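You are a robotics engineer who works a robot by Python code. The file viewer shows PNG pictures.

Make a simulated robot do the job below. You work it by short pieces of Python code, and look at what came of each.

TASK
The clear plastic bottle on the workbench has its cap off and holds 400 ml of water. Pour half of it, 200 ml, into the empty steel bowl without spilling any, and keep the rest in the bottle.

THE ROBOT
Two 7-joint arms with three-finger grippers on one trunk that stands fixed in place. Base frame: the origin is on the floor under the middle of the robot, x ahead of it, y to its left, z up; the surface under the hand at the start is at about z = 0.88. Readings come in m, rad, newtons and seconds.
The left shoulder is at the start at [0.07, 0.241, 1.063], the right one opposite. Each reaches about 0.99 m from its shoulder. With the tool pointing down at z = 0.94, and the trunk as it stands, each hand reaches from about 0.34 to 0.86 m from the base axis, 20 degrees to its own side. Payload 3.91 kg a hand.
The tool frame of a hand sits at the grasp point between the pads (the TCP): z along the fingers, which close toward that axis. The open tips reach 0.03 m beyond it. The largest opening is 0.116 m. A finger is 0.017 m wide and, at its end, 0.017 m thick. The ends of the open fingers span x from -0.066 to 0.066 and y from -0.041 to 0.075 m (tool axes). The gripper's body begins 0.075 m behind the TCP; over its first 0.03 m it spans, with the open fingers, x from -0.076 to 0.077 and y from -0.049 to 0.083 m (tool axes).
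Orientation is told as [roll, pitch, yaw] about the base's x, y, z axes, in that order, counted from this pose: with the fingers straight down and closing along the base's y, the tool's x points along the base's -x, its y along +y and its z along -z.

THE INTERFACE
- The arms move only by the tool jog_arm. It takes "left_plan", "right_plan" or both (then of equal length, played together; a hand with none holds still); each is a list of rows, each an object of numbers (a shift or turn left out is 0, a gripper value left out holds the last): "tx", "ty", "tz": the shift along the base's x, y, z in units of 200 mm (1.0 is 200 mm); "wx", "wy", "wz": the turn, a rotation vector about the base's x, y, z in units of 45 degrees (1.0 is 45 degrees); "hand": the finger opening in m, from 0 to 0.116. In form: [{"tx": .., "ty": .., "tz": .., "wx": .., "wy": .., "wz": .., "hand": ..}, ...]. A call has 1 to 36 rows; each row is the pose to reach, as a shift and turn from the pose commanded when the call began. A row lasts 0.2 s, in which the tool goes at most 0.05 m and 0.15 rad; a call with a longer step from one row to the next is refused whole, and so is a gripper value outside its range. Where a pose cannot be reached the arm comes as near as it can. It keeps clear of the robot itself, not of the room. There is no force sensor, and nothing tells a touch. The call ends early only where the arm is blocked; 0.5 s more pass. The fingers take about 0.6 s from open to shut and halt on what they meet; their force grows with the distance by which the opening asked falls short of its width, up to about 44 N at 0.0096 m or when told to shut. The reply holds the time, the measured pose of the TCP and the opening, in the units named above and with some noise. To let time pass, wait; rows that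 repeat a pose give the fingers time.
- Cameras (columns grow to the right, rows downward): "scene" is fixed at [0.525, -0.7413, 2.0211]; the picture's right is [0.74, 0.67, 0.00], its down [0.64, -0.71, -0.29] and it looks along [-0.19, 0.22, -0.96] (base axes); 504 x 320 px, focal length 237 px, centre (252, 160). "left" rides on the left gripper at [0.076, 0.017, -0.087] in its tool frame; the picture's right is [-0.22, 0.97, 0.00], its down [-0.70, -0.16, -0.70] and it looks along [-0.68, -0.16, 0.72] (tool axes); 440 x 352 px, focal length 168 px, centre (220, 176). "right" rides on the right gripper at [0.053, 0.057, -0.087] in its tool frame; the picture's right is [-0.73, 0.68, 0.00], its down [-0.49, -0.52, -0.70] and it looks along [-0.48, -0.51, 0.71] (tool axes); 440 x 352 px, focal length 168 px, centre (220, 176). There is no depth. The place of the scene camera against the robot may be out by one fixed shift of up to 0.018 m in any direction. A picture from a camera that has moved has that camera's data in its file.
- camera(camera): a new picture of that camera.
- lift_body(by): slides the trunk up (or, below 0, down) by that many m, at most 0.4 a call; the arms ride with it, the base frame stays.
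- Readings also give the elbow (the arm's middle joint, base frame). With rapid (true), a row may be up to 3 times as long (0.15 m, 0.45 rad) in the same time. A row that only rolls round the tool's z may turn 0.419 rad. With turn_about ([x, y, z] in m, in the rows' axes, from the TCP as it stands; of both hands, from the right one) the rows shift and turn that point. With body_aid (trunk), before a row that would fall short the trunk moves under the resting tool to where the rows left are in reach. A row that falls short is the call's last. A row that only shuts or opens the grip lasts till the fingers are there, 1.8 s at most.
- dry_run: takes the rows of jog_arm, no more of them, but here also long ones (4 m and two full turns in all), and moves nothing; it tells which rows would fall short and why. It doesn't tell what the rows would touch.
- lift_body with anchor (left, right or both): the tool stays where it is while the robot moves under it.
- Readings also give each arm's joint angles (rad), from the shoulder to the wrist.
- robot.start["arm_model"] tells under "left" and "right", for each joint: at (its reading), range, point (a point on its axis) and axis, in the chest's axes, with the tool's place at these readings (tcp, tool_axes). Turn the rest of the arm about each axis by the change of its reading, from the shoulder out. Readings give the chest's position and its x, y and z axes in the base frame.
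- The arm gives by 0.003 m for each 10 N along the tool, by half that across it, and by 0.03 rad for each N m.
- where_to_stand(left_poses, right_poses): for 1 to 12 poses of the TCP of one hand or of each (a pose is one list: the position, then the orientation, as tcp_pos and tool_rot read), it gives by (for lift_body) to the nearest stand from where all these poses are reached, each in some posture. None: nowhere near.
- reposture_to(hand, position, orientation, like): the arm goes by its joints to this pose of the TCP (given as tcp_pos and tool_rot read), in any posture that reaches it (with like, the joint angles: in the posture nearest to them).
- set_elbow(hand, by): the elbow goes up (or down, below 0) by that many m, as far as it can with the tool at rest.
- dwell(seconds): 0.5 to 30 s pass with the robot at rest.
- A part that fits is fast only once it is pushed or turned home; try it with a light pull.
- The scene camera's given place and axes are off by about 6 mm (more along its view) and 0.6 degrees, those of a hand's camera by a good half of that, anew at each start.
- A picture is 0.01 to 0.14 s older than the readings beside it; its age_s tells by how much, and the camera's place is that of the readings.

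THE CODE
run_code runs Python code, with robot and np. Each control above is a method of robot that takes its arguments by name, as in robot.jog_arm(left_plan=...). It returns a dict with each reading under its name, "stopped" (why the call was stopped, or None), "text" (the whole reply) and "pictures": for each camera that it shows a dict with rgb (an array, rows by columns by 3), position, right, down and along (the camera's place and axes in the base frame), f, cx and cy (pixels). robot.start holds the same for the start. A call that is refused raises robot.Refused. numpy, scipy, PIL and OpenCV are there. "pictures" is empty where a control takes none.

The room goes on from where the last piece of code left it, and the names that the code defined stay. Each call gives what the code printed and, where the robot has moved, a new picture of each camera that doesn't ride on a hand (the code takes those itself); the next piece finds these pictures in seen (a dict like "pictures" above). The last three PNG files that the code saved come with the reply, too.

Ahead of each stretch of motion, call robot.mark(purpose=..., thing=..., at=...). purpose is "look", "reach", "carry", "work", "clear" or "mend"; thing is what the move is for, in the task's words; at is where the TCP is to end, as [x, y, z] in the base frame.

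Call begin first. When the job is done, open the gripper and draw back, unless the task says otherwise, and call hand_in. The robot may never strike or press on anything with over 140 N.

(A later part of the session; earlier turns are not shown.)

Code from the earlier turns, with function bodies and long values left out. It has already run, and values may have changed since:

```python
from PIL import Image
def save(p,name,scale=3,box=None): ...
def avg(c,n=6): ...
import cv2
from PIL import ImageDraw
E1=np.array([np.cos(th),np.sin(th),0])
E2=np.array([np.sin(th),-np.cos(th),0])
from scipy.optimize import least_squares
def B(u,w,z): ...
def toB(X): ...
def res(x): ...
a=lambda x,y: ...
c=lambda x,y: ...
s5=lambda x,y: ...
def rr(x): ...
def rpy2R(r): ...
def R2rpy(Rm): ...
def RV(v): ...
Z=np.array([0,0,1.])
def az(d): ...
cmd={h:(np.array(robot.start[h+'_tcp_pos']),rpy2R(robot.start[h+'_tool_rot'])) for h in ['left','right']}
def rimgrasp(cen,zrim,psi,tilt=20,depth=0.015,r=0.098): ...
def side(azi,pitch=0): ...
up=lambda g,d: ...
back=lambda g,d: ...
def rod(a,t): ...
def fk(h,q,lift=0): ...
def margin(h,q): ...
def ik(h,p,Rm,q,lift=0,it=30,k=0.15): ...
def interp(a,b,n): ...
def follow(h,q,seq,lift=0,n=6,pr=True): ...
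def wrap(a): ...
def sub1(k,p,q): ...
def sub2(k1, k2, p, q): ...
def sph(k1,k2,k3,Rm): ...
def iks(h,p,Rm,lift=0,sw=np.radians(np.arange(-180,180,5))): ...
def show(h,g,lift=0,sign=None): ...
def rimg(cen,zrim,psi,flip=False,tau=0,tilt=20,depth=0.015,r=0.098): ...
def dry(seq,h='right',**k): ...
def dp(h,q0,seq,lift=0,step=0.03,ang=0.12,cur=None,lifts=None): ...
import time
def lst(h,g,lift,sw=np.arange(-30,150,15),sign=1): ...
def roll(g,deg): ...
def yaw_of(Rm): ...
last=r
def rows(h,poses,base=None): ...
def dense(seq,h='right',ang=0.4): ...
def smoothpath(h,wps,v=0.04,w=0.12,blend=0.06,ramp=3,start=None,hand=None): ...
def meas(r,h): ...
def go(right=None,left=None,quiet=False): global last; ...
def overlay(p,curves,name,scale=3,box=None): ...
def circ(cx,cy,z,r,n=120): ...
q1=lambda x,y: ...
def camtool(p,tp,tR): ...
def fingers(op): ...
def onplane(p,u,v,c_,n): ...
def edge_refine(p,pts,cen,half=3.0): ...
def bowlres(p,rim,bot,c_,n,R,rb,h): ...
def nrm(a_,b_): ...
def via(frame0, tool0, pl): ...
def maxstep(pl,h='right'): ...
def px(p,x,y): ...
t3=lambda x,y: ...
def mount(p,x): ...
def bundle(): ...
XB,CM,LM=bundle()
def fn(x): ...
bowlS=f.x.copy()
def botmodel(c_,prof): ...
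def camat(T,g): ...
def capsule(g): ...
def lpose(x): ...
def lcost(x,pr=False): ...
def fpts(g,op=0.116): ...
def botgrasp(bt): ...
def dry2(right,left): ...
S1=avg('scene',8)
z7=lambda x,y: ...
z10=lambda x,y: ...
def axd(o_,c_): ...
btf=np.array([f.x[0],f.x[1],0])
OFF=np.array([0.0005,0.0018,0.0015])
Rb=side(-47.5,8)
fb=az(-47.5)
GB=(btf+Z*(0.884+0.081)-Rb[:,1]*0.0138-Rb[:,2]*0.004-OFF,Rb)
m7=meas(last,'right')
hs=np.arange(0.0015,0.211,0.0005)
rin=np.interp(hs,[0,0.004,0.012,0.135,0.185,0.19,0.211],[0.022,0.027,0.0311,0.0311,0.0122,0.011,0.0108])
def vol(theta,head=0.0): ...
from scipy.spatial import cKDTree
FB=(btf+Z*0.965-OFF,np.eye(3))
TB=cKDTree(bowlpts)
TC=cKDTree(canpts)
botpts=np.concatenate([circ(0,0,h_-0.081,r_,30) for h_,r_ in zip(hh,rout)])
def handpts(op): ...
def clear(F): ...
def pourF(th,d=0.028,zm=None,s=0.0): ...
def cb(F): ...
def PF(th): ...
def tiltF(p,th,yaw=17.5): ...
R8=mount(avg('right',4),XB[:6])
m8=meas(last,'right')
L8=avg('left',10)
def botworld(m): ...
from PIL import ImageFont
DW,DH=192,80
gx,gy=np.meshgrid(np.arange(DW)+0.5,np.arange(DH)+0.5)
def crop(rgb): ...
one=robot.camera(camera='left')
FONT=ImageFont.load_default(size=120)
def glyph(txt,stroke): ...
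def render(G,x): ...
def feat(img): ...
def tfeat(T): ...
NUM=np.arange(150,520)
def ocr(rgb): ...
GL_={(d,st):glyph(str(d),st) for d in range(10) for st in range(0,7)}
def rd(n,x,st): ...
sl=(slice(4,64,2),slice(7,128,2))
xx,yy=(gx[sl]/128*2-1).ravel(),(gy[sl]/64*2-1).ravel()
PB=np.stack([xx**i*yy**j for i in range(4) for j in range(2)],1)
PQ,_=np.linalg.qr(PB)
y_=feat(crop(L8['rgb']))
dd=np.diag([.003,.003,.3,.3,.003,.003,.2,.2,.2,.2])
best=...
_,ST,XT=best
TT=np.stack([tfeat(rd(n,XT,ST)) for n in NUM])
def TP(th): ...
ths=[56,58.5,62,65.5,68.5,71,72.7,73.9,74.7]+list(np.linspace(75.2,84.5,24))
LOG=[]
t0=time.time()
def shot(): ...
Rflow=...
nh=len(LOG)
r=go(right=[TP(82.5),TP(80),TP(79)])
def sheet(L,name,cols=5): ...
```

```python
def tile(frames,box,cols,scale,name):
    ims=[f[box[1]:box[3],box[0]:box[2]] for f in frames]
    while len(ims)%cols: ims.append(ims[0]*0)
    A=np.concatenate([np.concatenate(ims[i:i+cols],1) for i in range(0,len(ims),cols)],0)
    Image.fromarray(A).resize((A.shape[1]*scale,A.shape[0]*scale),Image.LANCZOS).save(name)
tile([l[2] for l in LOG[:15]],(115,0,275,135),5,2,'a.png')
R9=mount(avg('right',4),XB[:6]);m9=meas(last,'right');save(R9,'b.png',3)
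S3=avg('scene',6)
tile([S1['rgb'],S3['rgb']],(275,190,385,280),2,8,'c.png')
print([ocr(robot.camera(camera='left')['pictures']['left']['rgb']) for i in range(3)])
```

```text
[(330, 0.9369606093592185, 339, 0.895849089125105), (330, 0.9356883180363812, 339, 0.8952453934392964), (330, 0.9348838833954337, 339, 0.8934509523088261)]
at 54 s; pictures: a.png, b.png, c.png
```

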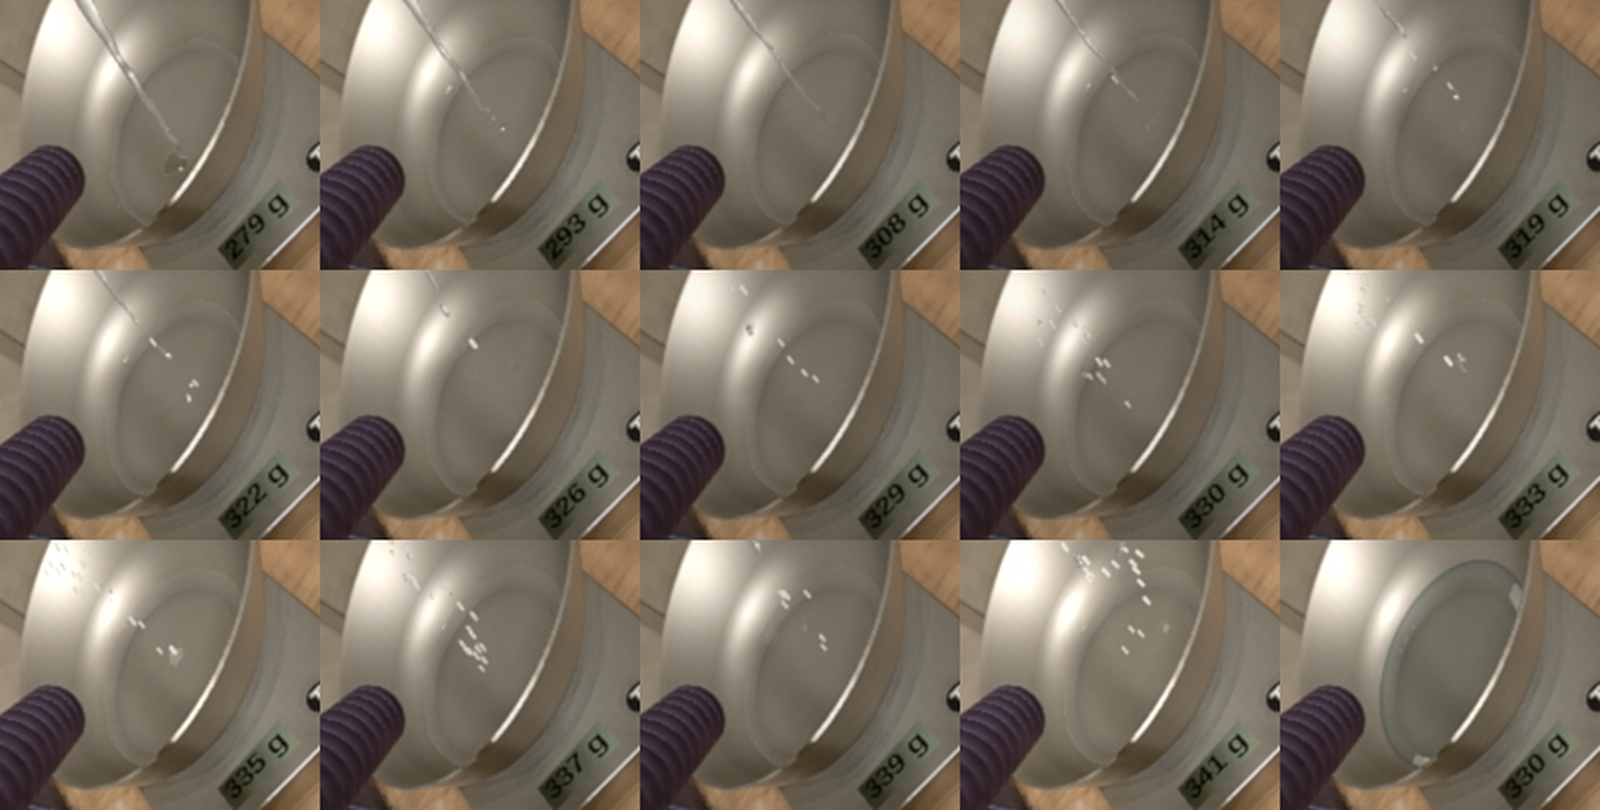

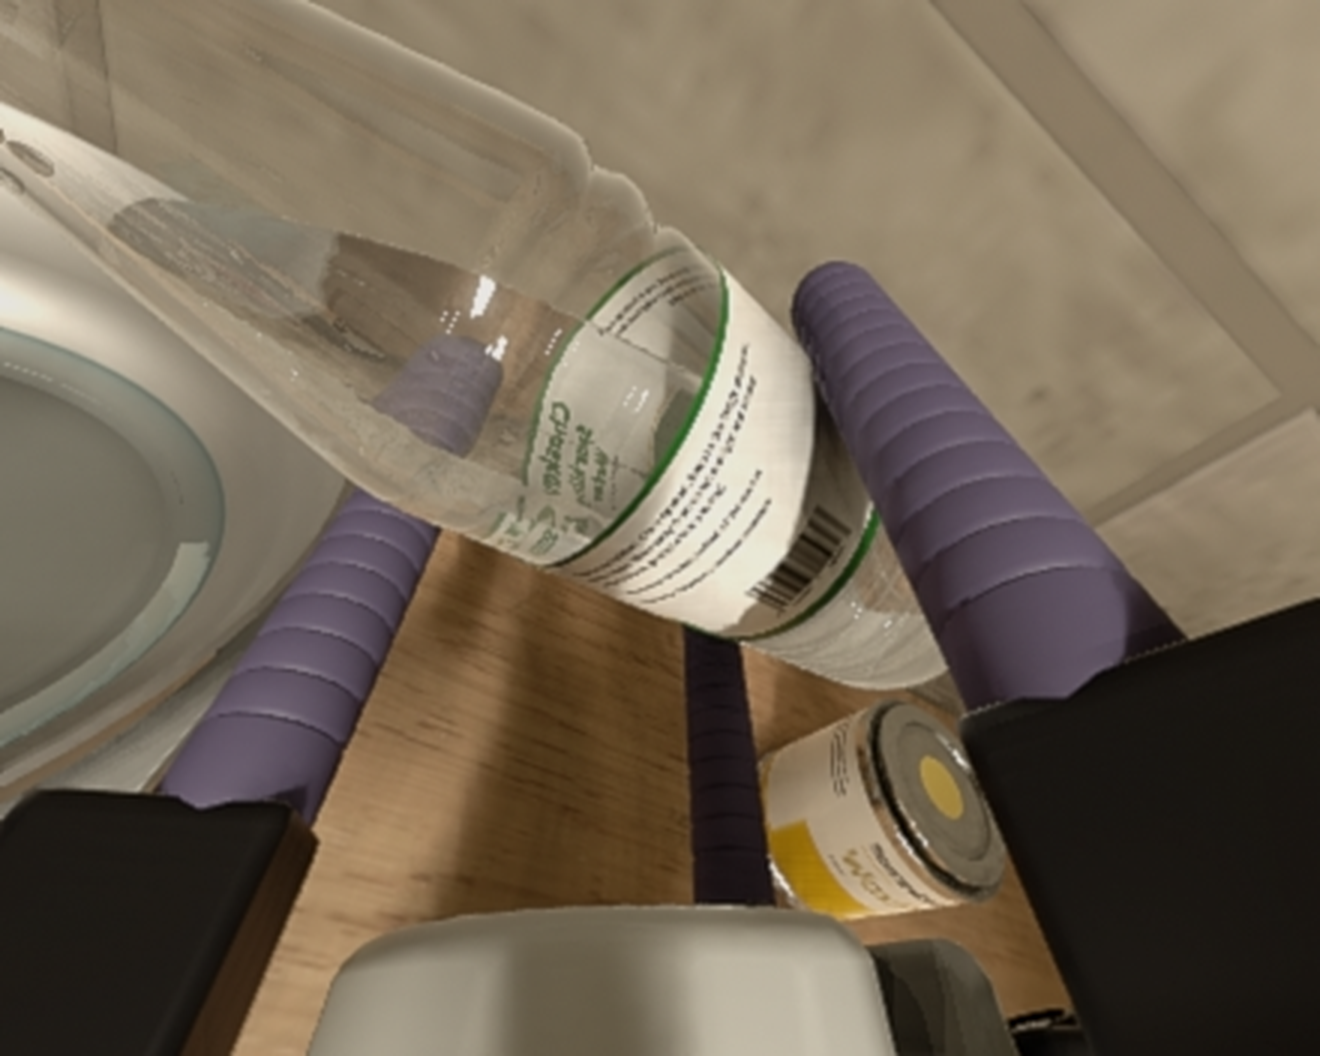

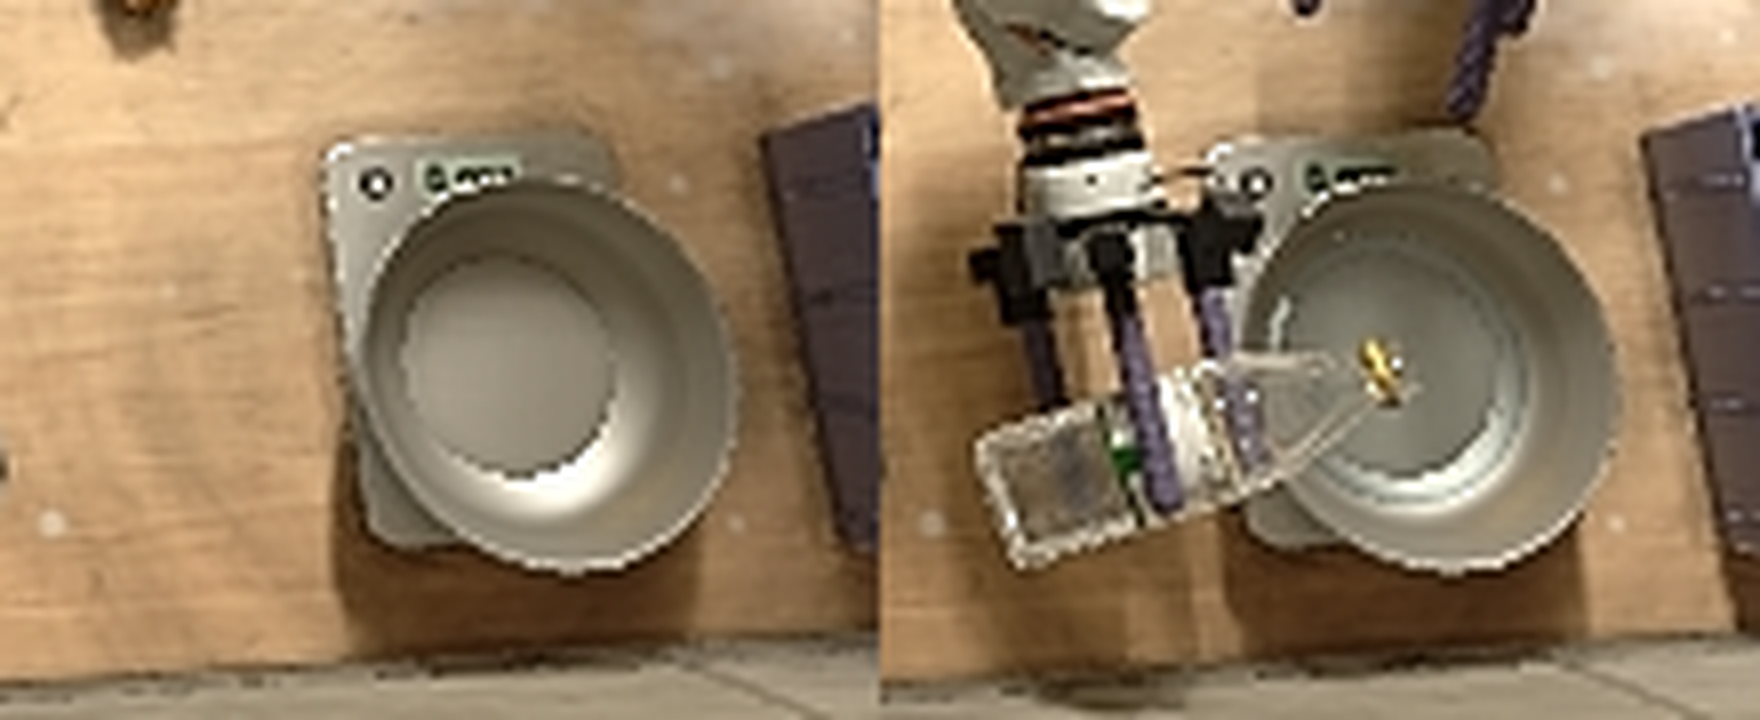

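```python
LOG1=LOG;LOG=[];t0=time.time()
r=go(right=[TP(t) for t in (80,82,84,85.6,86.8,87.7,88.3)])
for i in range(8):
    v=shot()
    if v>=395: break
nh=len(LOG)
r=go(right=[TP(86),TP(82.5),TP(80),TP(79)])
for i in range(4): shot()
print(nh,[(round(l[0],2),l[1][0],round(l[1][1],2)) for l in LOG])
tile([l[2] for l in LOG],(115,0,275,140),4,2,'a.png')
```

```text
right 7 rows t 55.5 pos [ 0.7366 -0.6404  1.009 ] err mm [-0.8374  0.8045  0.6431] rot deg [0.04 0.09 0.01] open 0.0856 q [1.916, 0.667, 0.058, 1.461, -0.358, 1.408, 0.916] elbow [0.3589, -0.4641, 1.3517] chest z 1.2848
right 4 rows t 62.0 pos [ 0.7378 -0.6365  1.0094] err mm [-1.9099  0.7684  1.7795] rot deg [ 0.02  0.04 -0.13] open 0.0856 q [1.923, 0.71, 0.112, 1.47, -0.37, 1.388, 1.025] elbow [0.345, -0.4816, 1.3502] chest z 1.2848
7 [(15.31, 353, 0.9), (21.61, 366, 0.92), (30.13, 377, 0.93), (35.51, 383, 0.92), (41.6, 389, 0.93), (47.41, 394, 0.92), (53.09, 399, 0.93), (66.89, 405, 0.91), (69.4, 405, 0.92), (69.73, 405, 0.91), (70.07, 405, 0.92)]
at 63 s; pictures: scene, a.png
```

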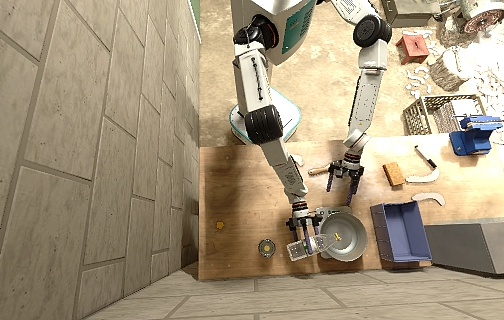

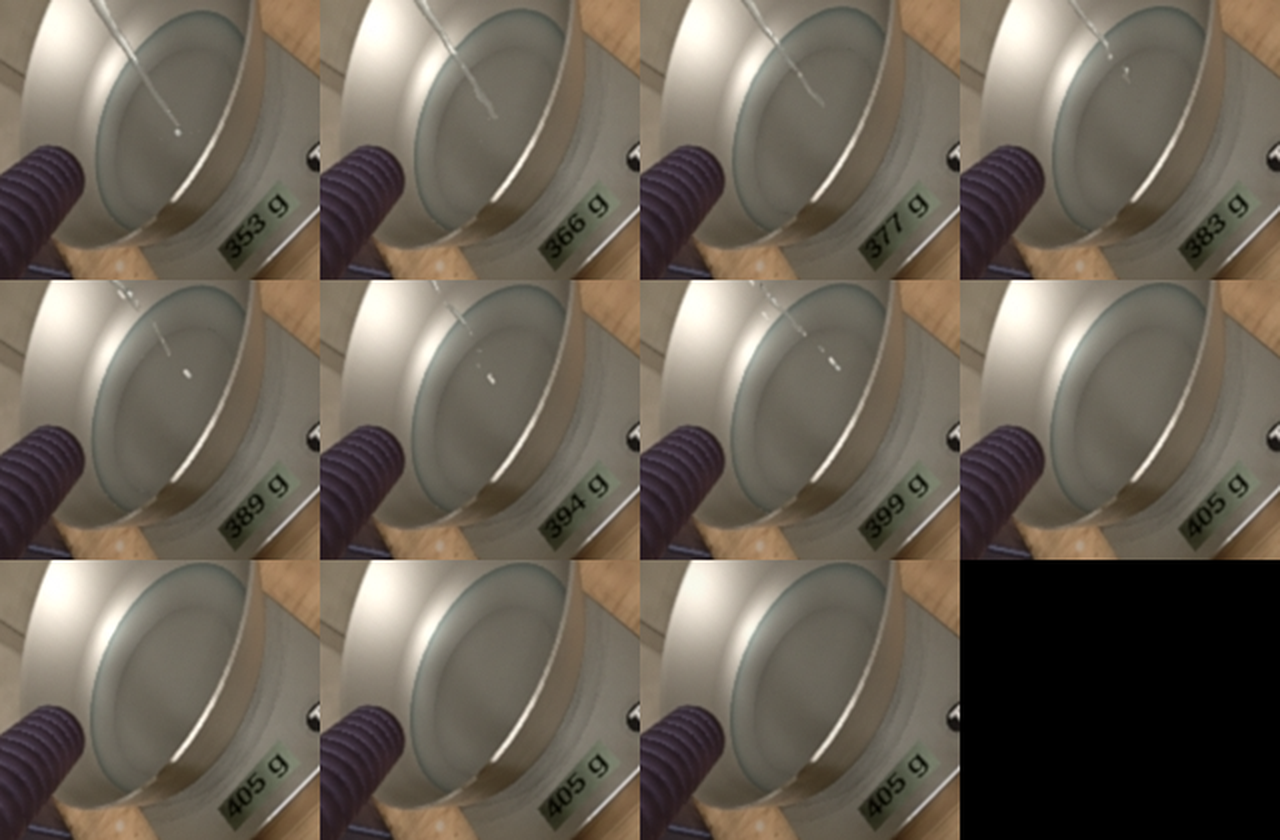

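```python
R10=mount(avg('right',4),XB[:6]);m10=meas(last,'right');L10=avg('left',6);S4=avg('scene',6)
def botframe(m):
    off=m7[1].T@(btf+Z*0.884-m7[0]);return m[0]+m[1]@off,m[1]@m7[1].T
tt=np.linspace(0,2*np.pi,90,endpoint=False)
def level(m,V,scale=400/408.6):
    b0,Rr=botframe(m);n=Rr.T@Z;ct=n[2];st=np.hypot(*n[:2])
    def vv(d):
        c_=np.clip((hs*ct-d)/st/rin,-1,1);return (rin**2*(np.arccos(c_)-c_*np.sqrt(1-c_**2))).sum()*0.0005*1e6*scale
    from scipy.optimize import brentq
    d=brentq(lambda d:vv(d)-V,-0.05,0.25);x=(d-hs*ct)/st;ok=np.abs(x)<rin
    e=np.r_[n[:2]/st,0];g=np.cross(Z,e);y=np.sqrt(rin[ok]**2-x[ok]**2)
    Pts=np.concatenate([x[ok,None]*e+s*y[:,None]*g+hs[ok,None]*Z for s in (1,-1)])
    return Pts[::2]@Rr.T+b0
print('tilt',np.degrees(np.arccos(botframe(m10)[1][2,2])))
overlay(R10,[(level(m10,195),'red'),(level(m10,175),'cyan')],'a.png',5,(0,0,300,230))
overlay(R8,[(level(m8,400),'red')],'b.png',5,(0,0,300,230))
save(L10,'c.png',3)
```

```text
tilt 79.01562307595314
at 63 s; pictures: a.png, b.png, c.png
```

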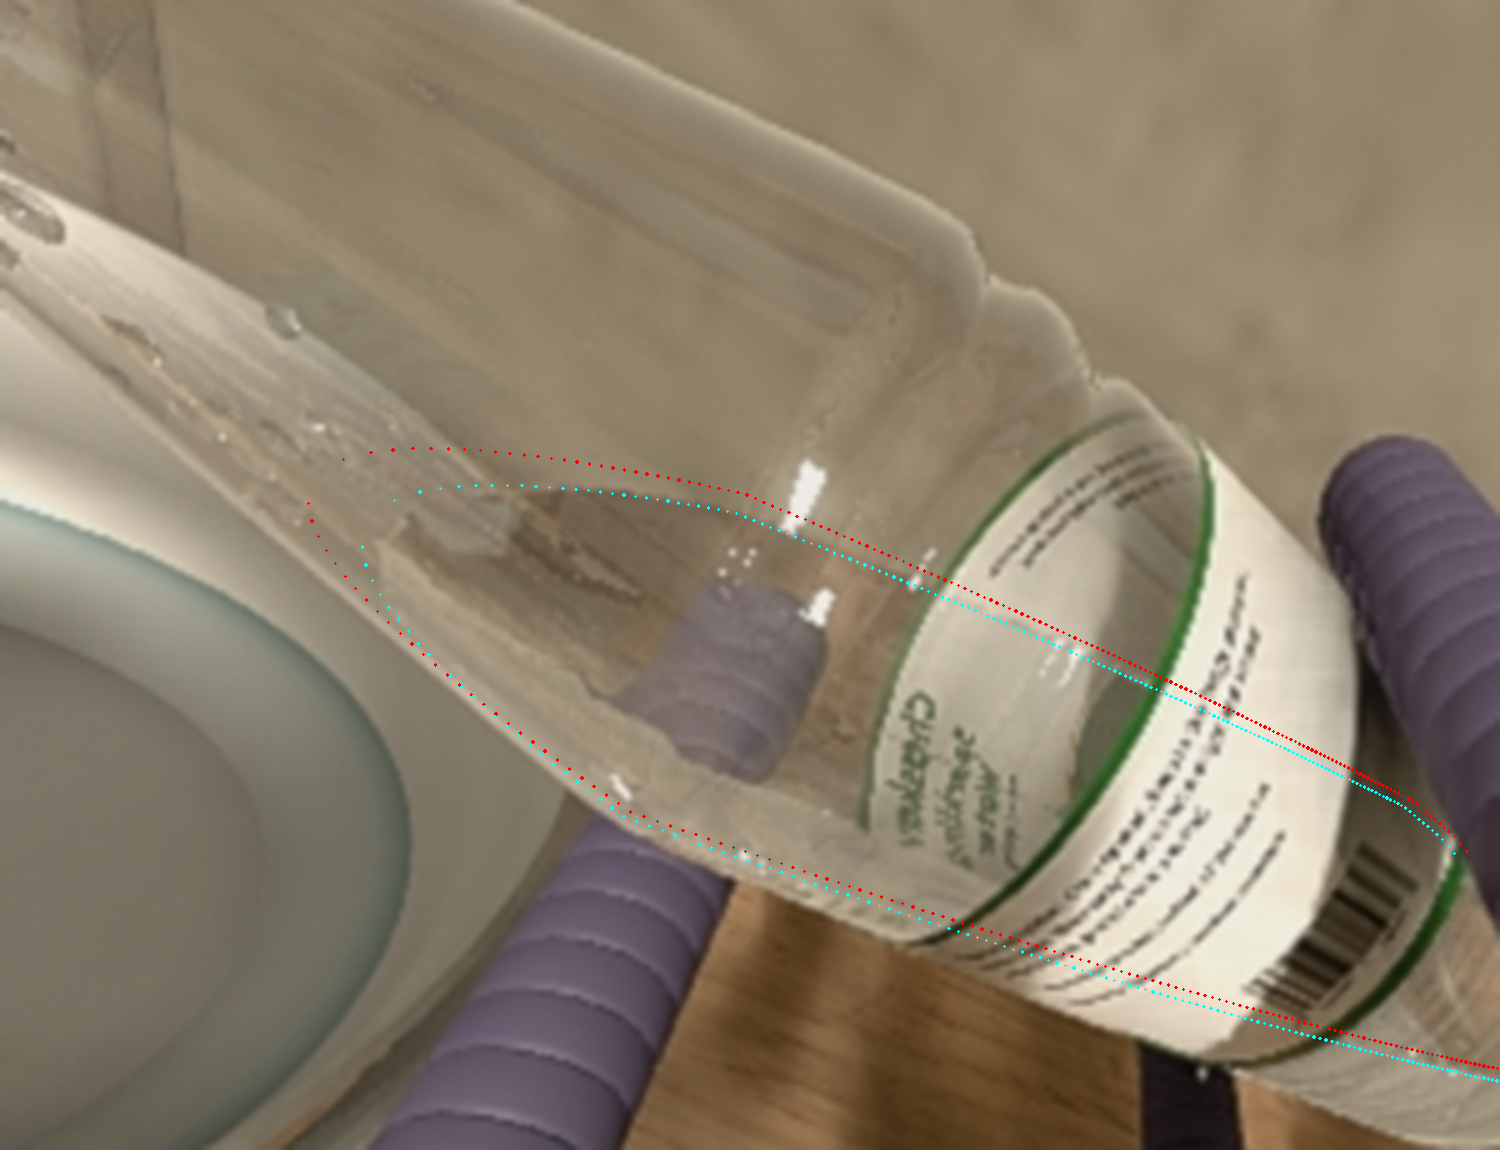

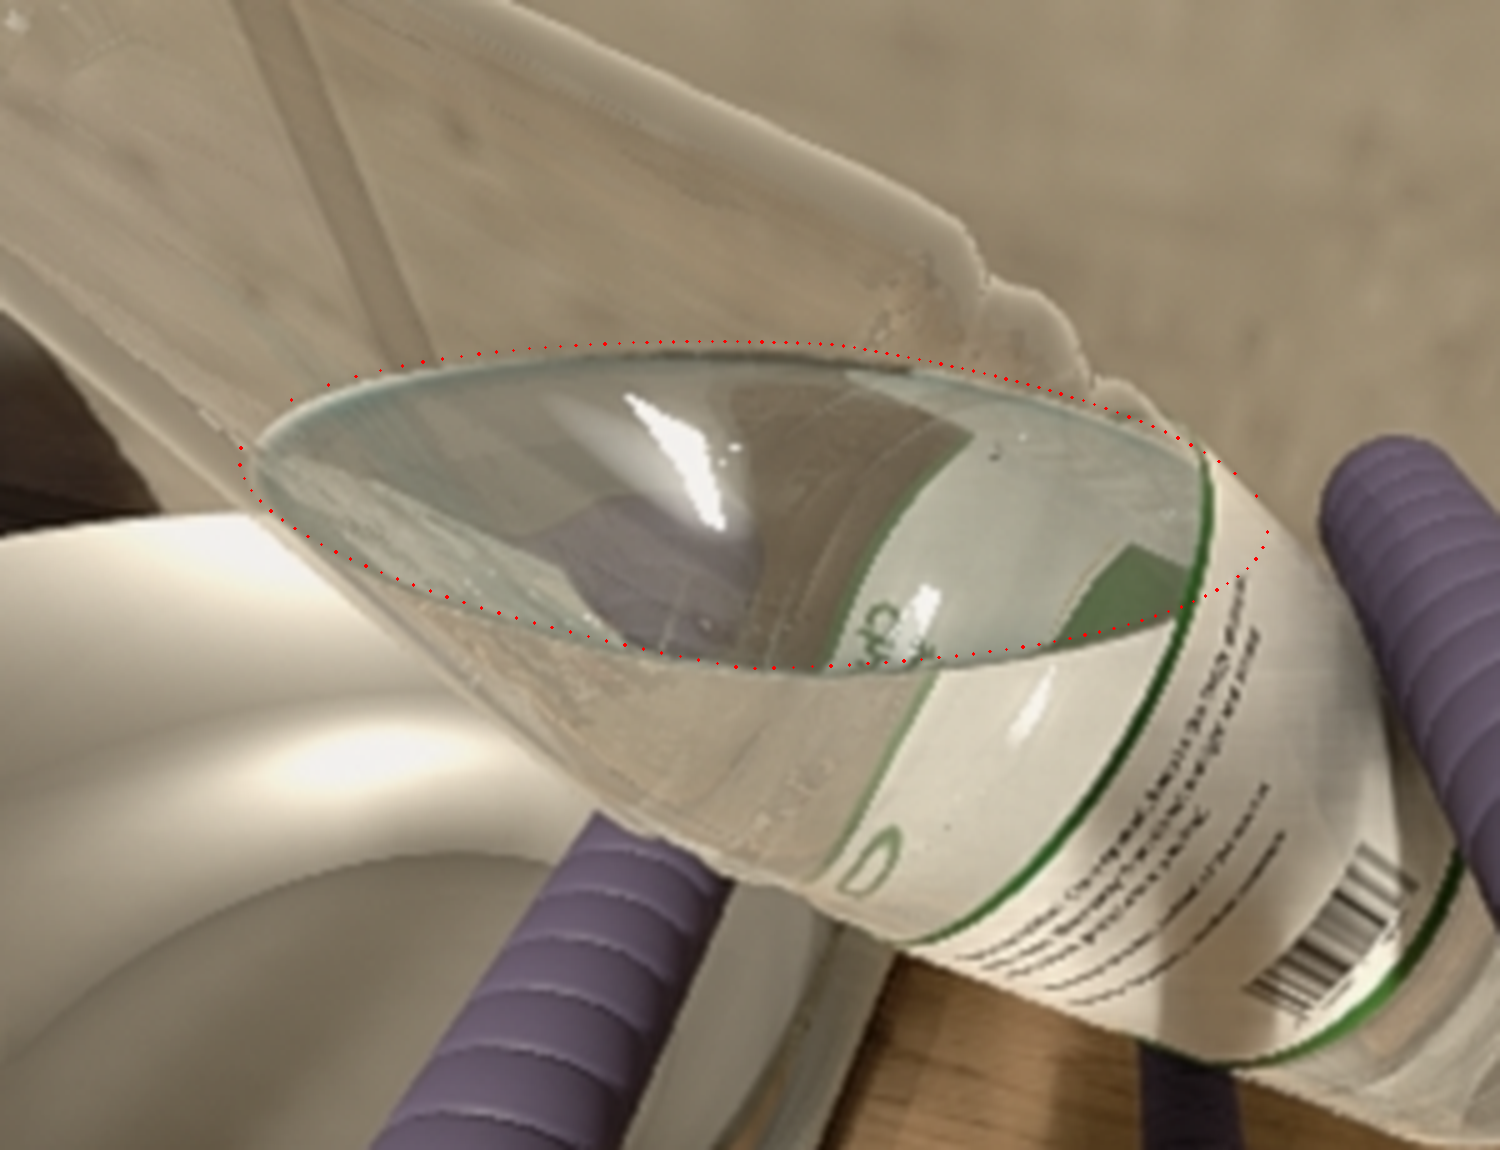

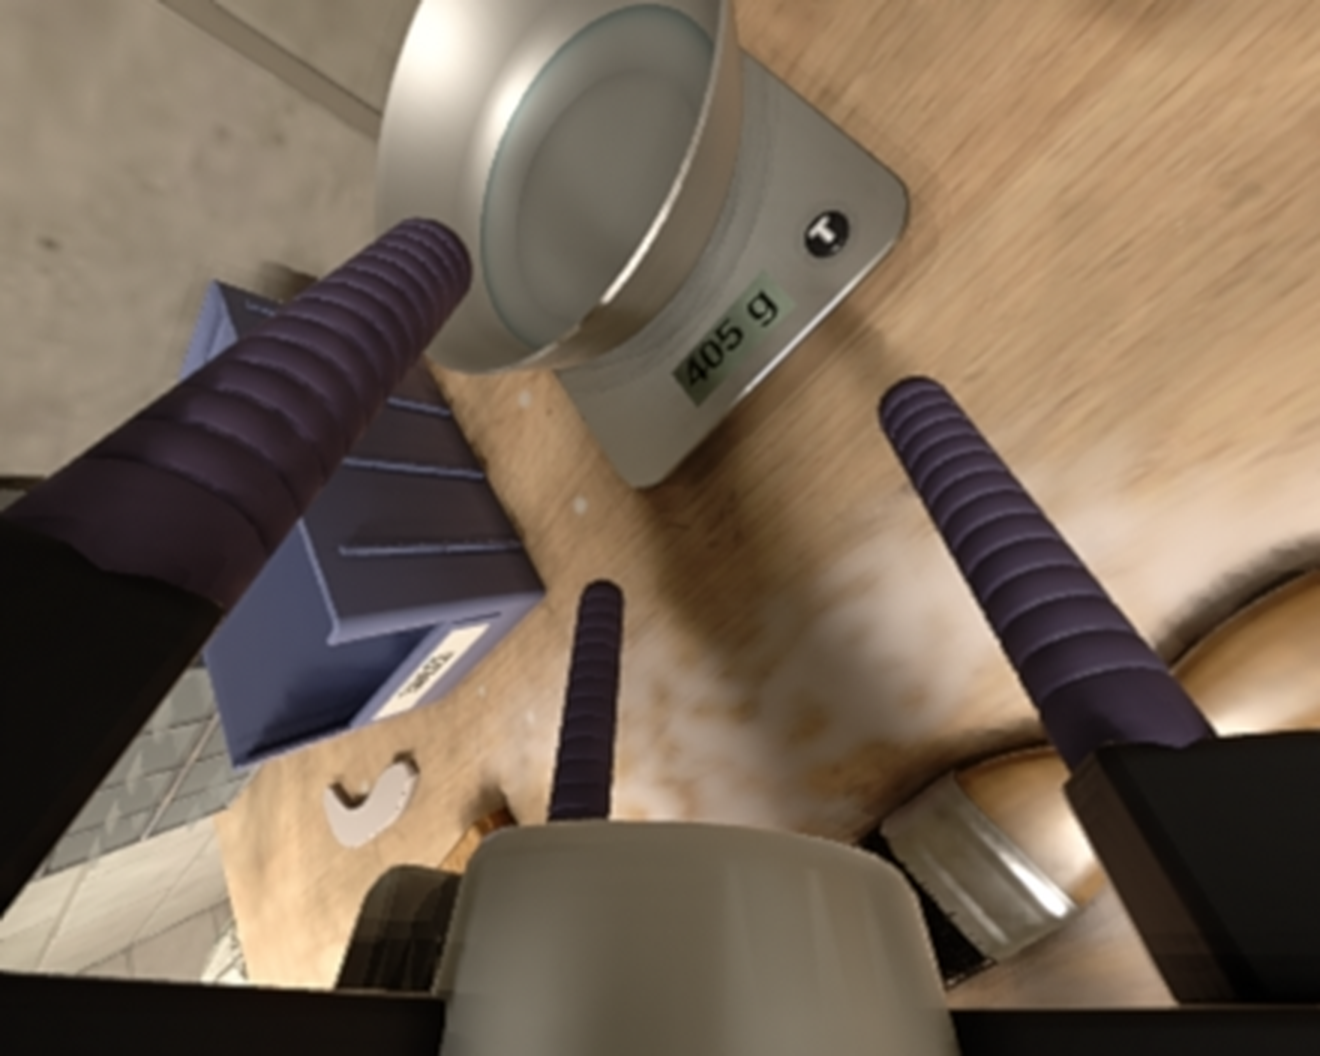

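```python
FE=(FB[0]+0.008*E1-0.010*E2-Z*0.0005,np.eye(3))
wps=[PF(66),PF(54),tiltF(B(-0.03,0.98,1.08),8,16),tiltF(B(-0.22,1.0,1.075),0,7),(FE[0]-fb*0.008+Z*0.06,np.eye(3)),(FE[0]+Z*0.006,np.eye(3))]
fr=smoothpath('right',wps,v=0.03,w=0.10,blend=0.06,ramp=3.5,start=PF(79))
fr+=[(FE[0]+Z*d,FE[1],None) for d in (0.003,0.001,0.0)]
for i in range(0,len(fr),2): print(i,toB(fr[i][0]),clear(fr[i]))
plB=via(FB,GB,fr);print(len(plB),maxstep(plB),dry(plB))
```

```text
0 [0.0709 0.9782 1.0205] bowl 0.015 can 0.056 left 0.073 zmin 0.956 wmax 1.029
2 [0.0762 0.9768 1.0145] bowl 0.013 can 0.059 left 0.067 zmin 0.947 wmax 1.026
4 [0.0869 0.9739 1.0044] bowl 0.015 can 0.065 left 0.059 zmin 0.935 wmax 1.022
6 [0.0744 0.9736 1.0114] bowl 0.033 can 0.055 left 0.067 zmin 0.935 wmax 1.019
8 [0.0441 0.9755 1.0313] bowl 0.070 can 0.038 left 0.095 zmin 0.948 wmax 1.018
10 [0.0139 0.9773 1.0511] bowl 0.094 can 0.032 left 0.128 zmin 0.966 wmax 1.017
12 [-0.0163  0.9792  1.071 ] bowl 0.120 can 0.038 left 0.164 zmin 0.986 wmax 1.015
14 [-0.0681  0.984   1.079 ] bowl 0.167 can 0.038 left 0.212 zmin 0.996 wmax 1.017
16 [-0.1275  0.9903  1.0774] bowl 0.222 can 0.037 left 0.261 zmin 0.996 wmax 1.022
18 [-0.1868  0.9965  1.0759] bowl 0.276 can 0.045 left 0.310 zmin 0.996 wmax 1.028
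20 [-0.2441  1.0064  1.0652] bowl 0.324 can 0.086 left 0.355 zmin 0.986 wmax 1.037
22 [-0.2978  1.0206  1.0434] bowl 0.369 can 0.119 left 0.392 zmin 0.964 wmax 1.052
24 [-0.3462  1.0347  1.0147] bowl 0.407 can 0.153 left 0.427 zmin 0.935 wmax 1.068
26 [-0.3483  1.0412  0.9732] bowl 0.405 can 0.148 left 0.432 zmin 0.894 wmax 1.074
28 [-0.3483  1.0418  0.966 ] bowl 0.405 can 0.146 left 0.433 zmin 0.887 wmax 1.075
30 [-0.3483  1.0418  0.963 ] bowl 0.405 can 0.146 left 0.433 zmin 0.884 wmax 1.075
31 (np.float64(0.0298), 0.099) every row is in reach
at 63 s; pictures: scene
```

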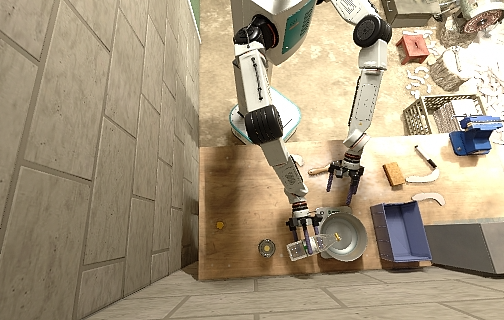

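```python
robot.mark(purpose='carry',thing='clear plastic bottle',at=[float(x) for x in plB[-1][0]])
go(right=plB)
R11=mount(avg('right',4),XB[:6]);m11=meas(last,'right')
b0,Rr=botframe(m11);print('base',b0,toB(b0),'tilt',np.degrees(np.arccos(Rr[2,2])))
overlay(R11,[(circ(b0[0],b0[1],0.884+0.0705,0.0311,60),'red')],'a.png')
L11=avg('left',3);print(ocr(L11['rgb']));save(L11,'b.png',2)
```

```text
right 31 rows t 69.4 pos [ 0.4969 -0.9692  0.9648] err mm [-0.9751  1.5426  1.2433] rot deg [-0.03  0.04  0.14] open 0.0855 q [2.88, 2.145, 0.38, 1.087, -0.831, 0.248, 1.784] elbow [0.0518, -0.559, 1.0898] chest z 1.2836
base [ 0.4892 -0.9808  0.8849] [-0.3476  1.0395  0.8849] tilt 0.18360690147674047
(405, 0.8128094791823861, 465, 0.7948886284278418)
at 69 s; pictures: scene, a.png, b.png
```

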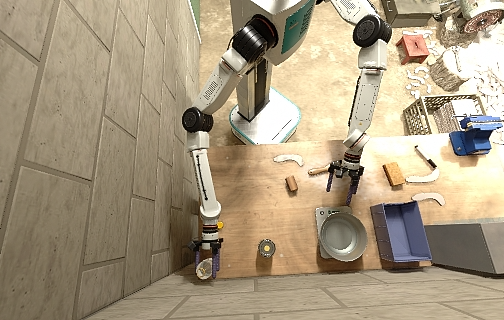

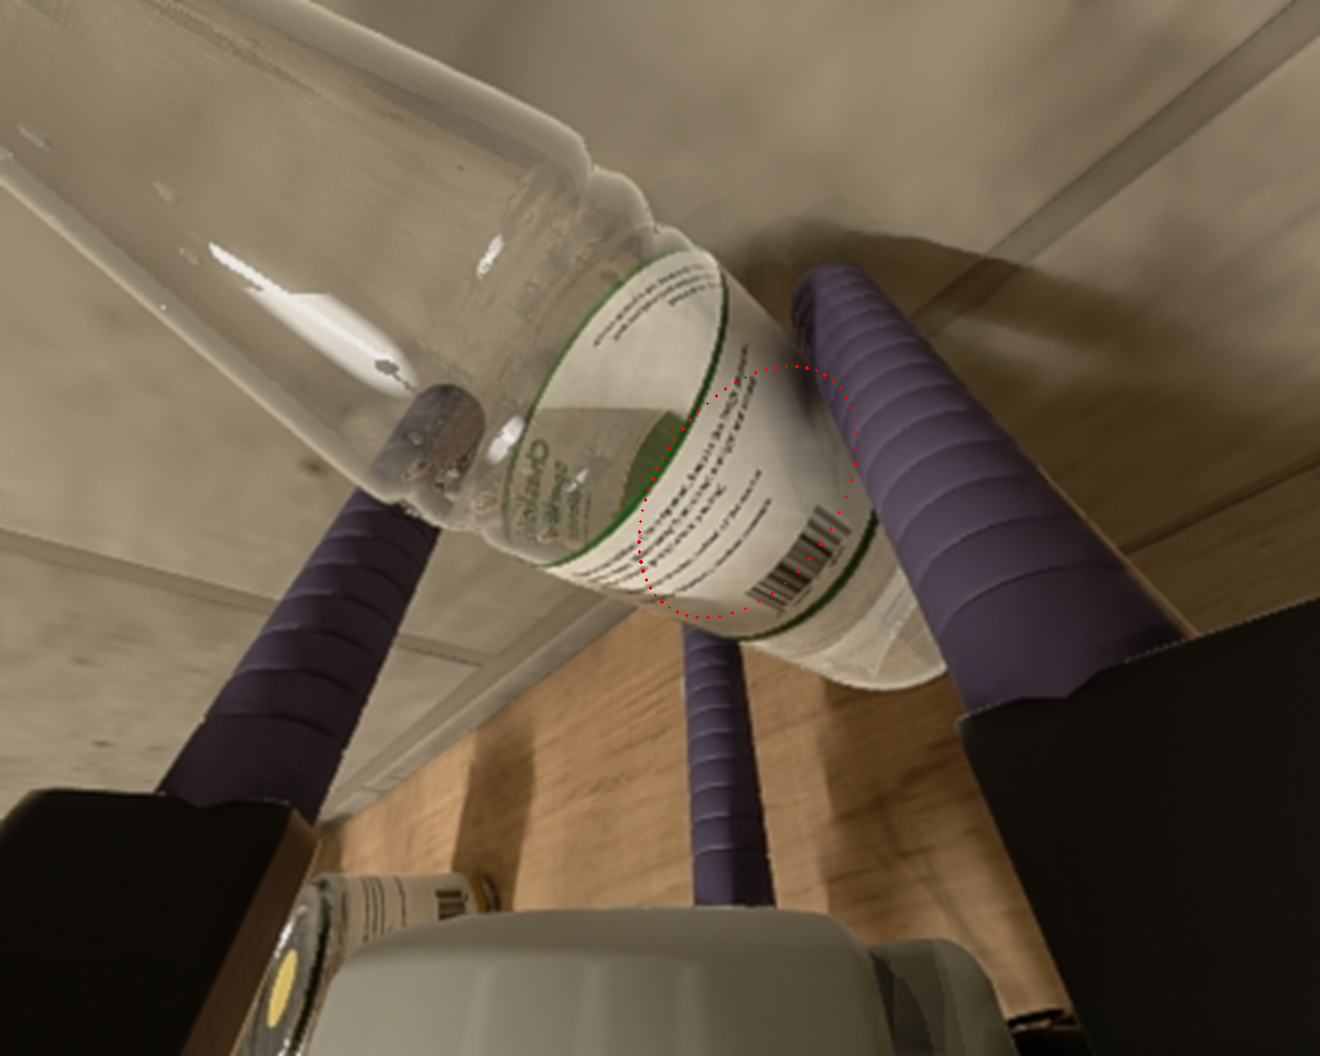

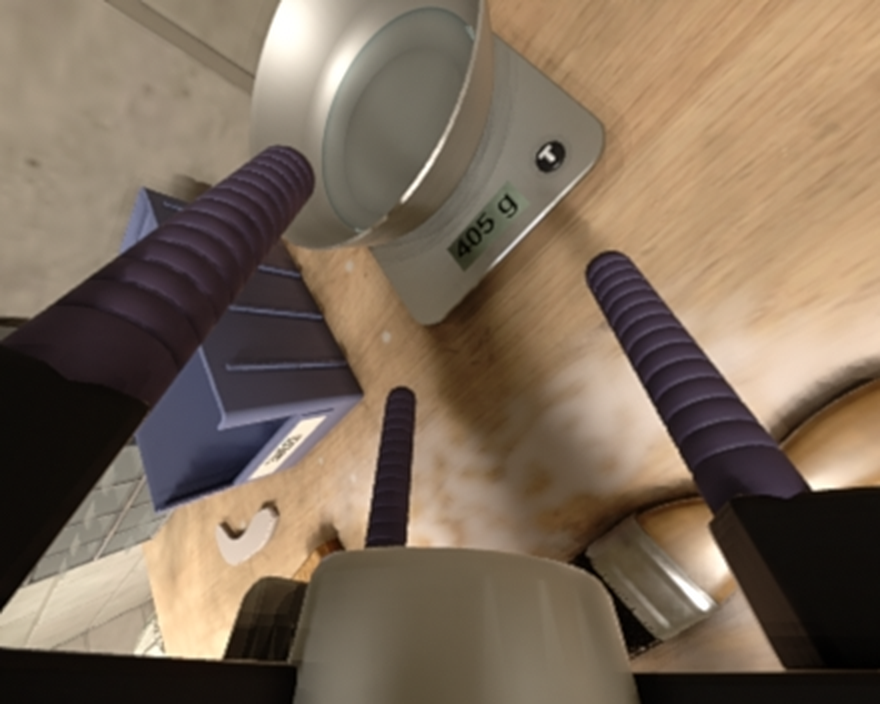

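```python
GE=cmd['right']
G2=roll(rimg(bowlS,bowlS[2],135,False,tilt=23,depth=0.0105,r=0.0992),-120);G2=(G2[0]-np.array([-0.0015,0.002,0.0013]),G2[1])
pre2=back(G2,0.085)
o1=(GE[0]-fb*0.06+Z*0.024,Rb);o2=(GE[0]-fb*0.11+Z*0.05,Rb)
mid=interp(o2,pre2,20)[9]
pl=smoothpath('right',[o1,o2,(B(-0.09,0.82,1.09),mid[1]),back(G2,0.115),pre2],v=0.038,w=0.13,blend=0.07,ramp=4)
plR=[(GE[0],GE[1],0.10),(GE[0],GE[1],0.116),(GE[0],GE[1],0.116)]+[(p,Rm,0.116 if i<12 else 0.06) for i,(p,Rm,_) in enumerate(pl)]
L_home=(np.array(robot.start['left_tcp_pos']),rpy2R(robot.start['left_tool_rot']))
plL=smoothpath('left',[L_home],v=0.035,w=0.11)
TBt=cKDTree(botpts+FE[0]+OFF)
for i,g in enumerate(plR):
    A=handpts(g[2])@g[1].T+g[0]+OFF;gl=plL[min(i,len(plL)-1)];Al=handpts(0.116)@gl[1].T+gl[0]
    if i%2==0: print(i,toB(g[0]),'bottle %.3f can %.3f bowl %.3f left %.3f zmin %.3f'%(TBt.query(A)[0].min(),TC.query(A)[0].min(),TB.query(A)[0].min(),cKDTree(Al).query(A)[0].min(),A[:,2].min()))
print(len(plR),len(plL),maxstep(plR),dry2(plR,plL))
```

```text
0 [-0.3344  1.0385  0.9636] bottle 0.003 can 0.146 bowl 0.405 left 0.436 zmin 0.904
2 [-0.3344  1.0385  0.9636] bottle 0.007 can 0.145 bowl 0.405 left 0.463 zmin 0.897
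4 [-0.3335  1.0182  0.9717] bottle 0.009 can 0.147 bowl 0.405 left 0.492 zmin 0.905
6 [-0.3309  0.9582  0.9982] bottle 0.042 can 0.157 bowl 0.409 left 0.510 zmin 0.931
8 [-0.2902  0.9107  1.0261] bottle 0.071 can 0.129 bowl 0.381 left 0.485 zmin 0.958
10 [-0.2249  0.8811  1.0469] bottle 0.112 can 0.099 bowl 0.325 left 0.436 zmin 0.977
12 [-0.1597  0.8516  1.0678] bottle 0.172 can 0.106 bowl 0.276 left 0.392 zmin 0.998
14 [-0.0937  0.8231  1.0875] bottle 0.239 can 0.145 bowl 0.230 left 0.354 zmin 1.018
16 [-0.0196  0.8183  1.085 ] bottle 0.321 can 0.148 bowl 0.176 left 0.311 zmin 1.037
18 [0.0548 0.8164 1.0796] bottle 0.384 can 0.171 bowl 0.124 left 0.284 zmin 1.032
20 [0.1292 0.8146 1.0743] bottle 0.450 can 0.216 bowl 0.093 left 0.248 zmin 1.028
22 [0.2027 0.8128 1.069 ] bottle 0.518 can 0.272 bowl 0.080 left 0.209 zmin 1.026
24 [0.2317 0.8221 1.0434] bottle 0.540 can 0.285 bowl 0.053 left 0.201 zmin 1.001
26 20 (np.float64(0.0373), 0.079) every row is in reach
at 69 s; pictures: scene
```

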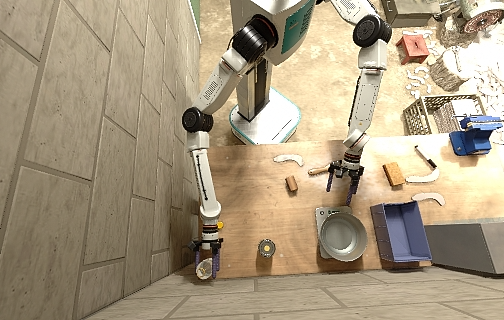

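```python
robot.mark(purpose='clear',thing='clear plastic bottle',at=[float(x) for x in o2[0]])
r=go(right=[(GE[0],GE[1],0.116)])
assert r['right_opening']>0.11
R12=mount(avg('right',3),XB[:6]);save(R12,'b.png',2)
robot.mark(purpose='reach',thing='steel bowl',at=[float(x) for x in G2[0]])
go(right=plR[3:],left=plL)
R13=mount(avg('right',4),XB[:6])
overlay(R13,[(circ(*bowlS,0.1008),'red'),(circ(bowlS[0],bowlS[1],bowlS[2]-0.0634,0.0595),'red')],'a.png')
```

```text
right 1 rows t 70.2 pos [ 0.4977 -0.9686  0.9659] err mm [-0.1751  2.1426  2.3433] rot deg [0.16 0.17 0.2 ] open 0.1157 q [2.878, 2.14, 0.377, 1.087, -0.824, 0.248, 1.784] elbow [0.0505, -0.5585, 1.094] chest z 1.2836
right 23 rows t 75.9 pos [ 0.7464 -0.4152  1.0413] err mm [-0.0728  3.4011  1.9843] rot deg [-0.02  0.37 -0.06] open 0.0605 q [1.723, 0.89, 1.272, 1.419, 0.833, 1.564, 0.391] elbow [0.3255, -0.5089, 1.3147] chest z 1.2837
left 23 rows t 75.9 pos [ 0.5919 -0.029   1.2485] err mm [0.5 0.7 0.4] rot deg [ 0.34 -0.06  0.  ] open 0.1162 q [2.108, 0.272, 1.335, 1.452, -0.445, -1.901, 1.728] elbow [0.3875, 0.3108, 1.4628] chest z 1.2837
at 76 s; pictures: scene, b.png, a.png
```

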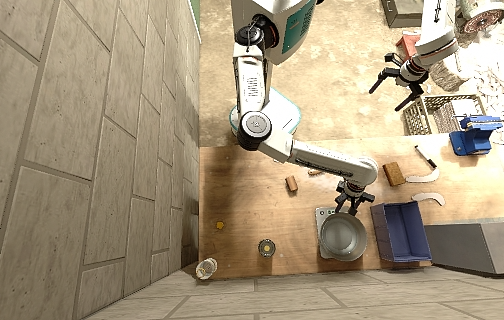

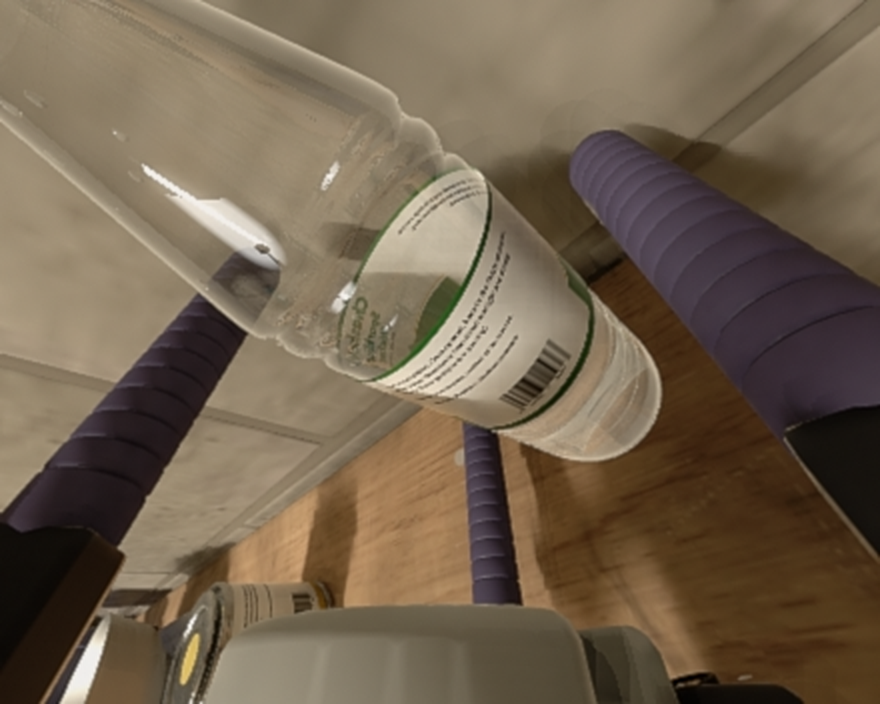

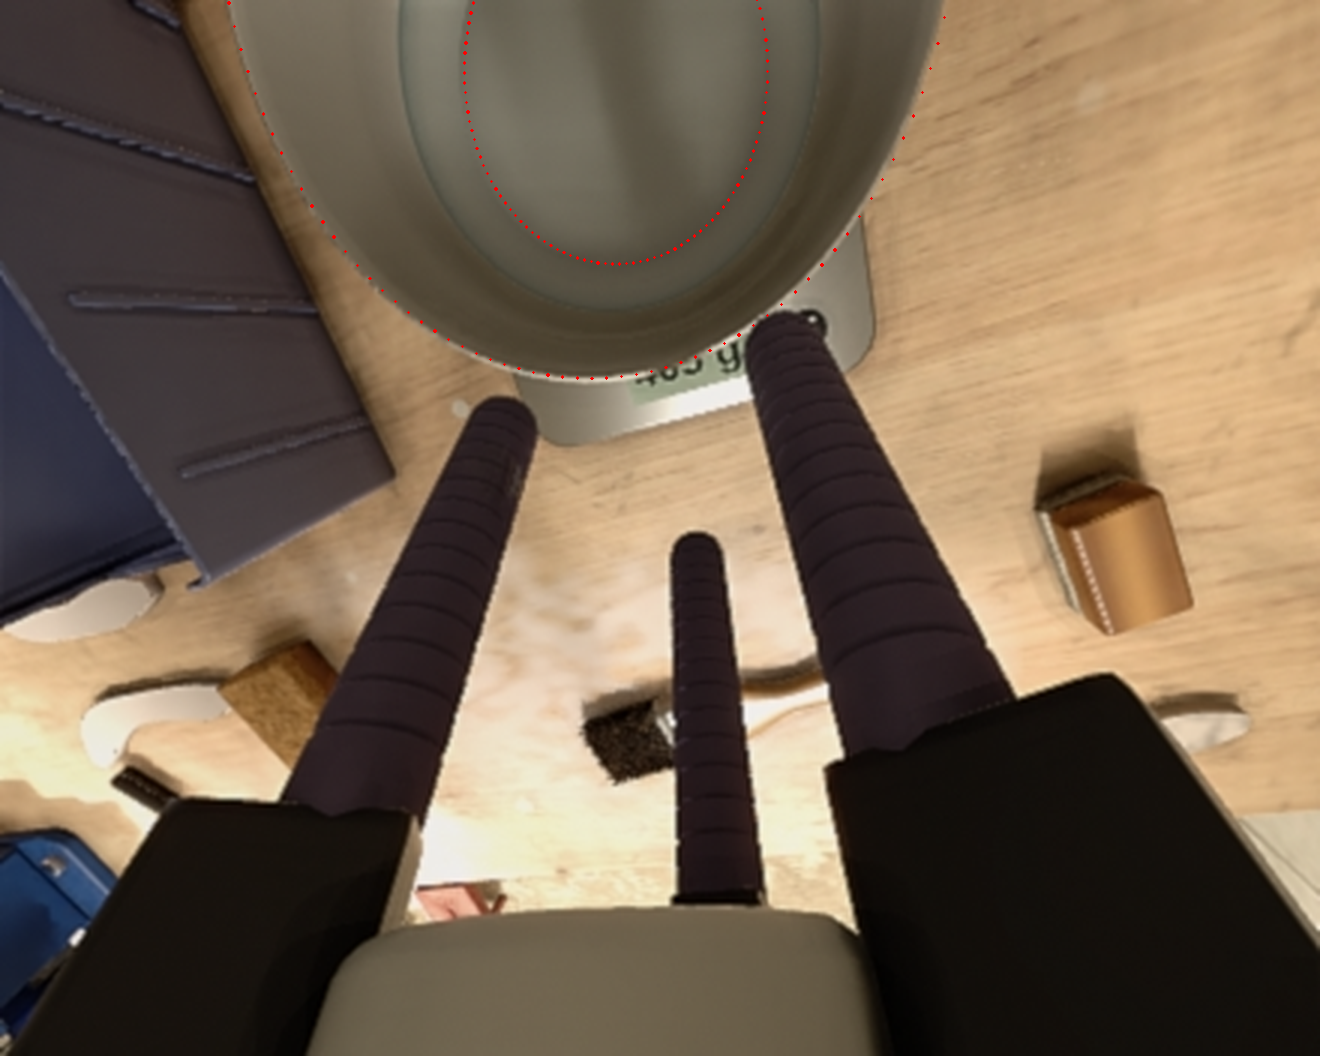

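```python
pl=smoothpath('right',[G2],v=0.02,ramp=2.5,hand=0.06)
F2=(bowlS.copy(),np.eye(3));Rm90=RV(-Z*np.pi/2)
home=np.array([0.2658,-0.6115,bowlS[2]-0.0175])
wps=[(bowlS+Z*0.06,np.eye(3)),(home+Z*0.07,Rm90),(home+Z*0.012,Rm90)]
frH=smoothpath('right',wps,v=0.026,w=0.08,blend=0.10,ramp=4.5,start=F2)
plH=via(F2,G2,frH)
print(len(pl),len(plH),dry(pl[::2]+[pl[-1]]+plH[::2]+[plH[-1]]))
go(right=pl+[(G2[0],G2[1],0.03),(G2[0],G2[1],0.0)])
R14=mount(avg('right',4),XB[:6]);m14=meas(last,'right')
overlay(R14,[(circ(*bowlS,0.1008),'red'),(circ(bowlS[0],bowlS[1],bowlS[2]-0.0634,0.0595),'red')],'a.png')
```

```text
7 30 every row is in reach
right 9 rows t 79.7 pos [ 0.7697 -0.4408  0.9627] err mm [-0.2573  1.2856  1.6272] rot deg [ 0.7   0.61 -0.12] open 0.0098 q [1.574, 0.833, 1.285, 1.237, 0.885, 1.386, 0.391] elbow [0.3401, -0.4926, 1.2738] chest z 1.2837
at 81 s; pictures: scene, a.png
```

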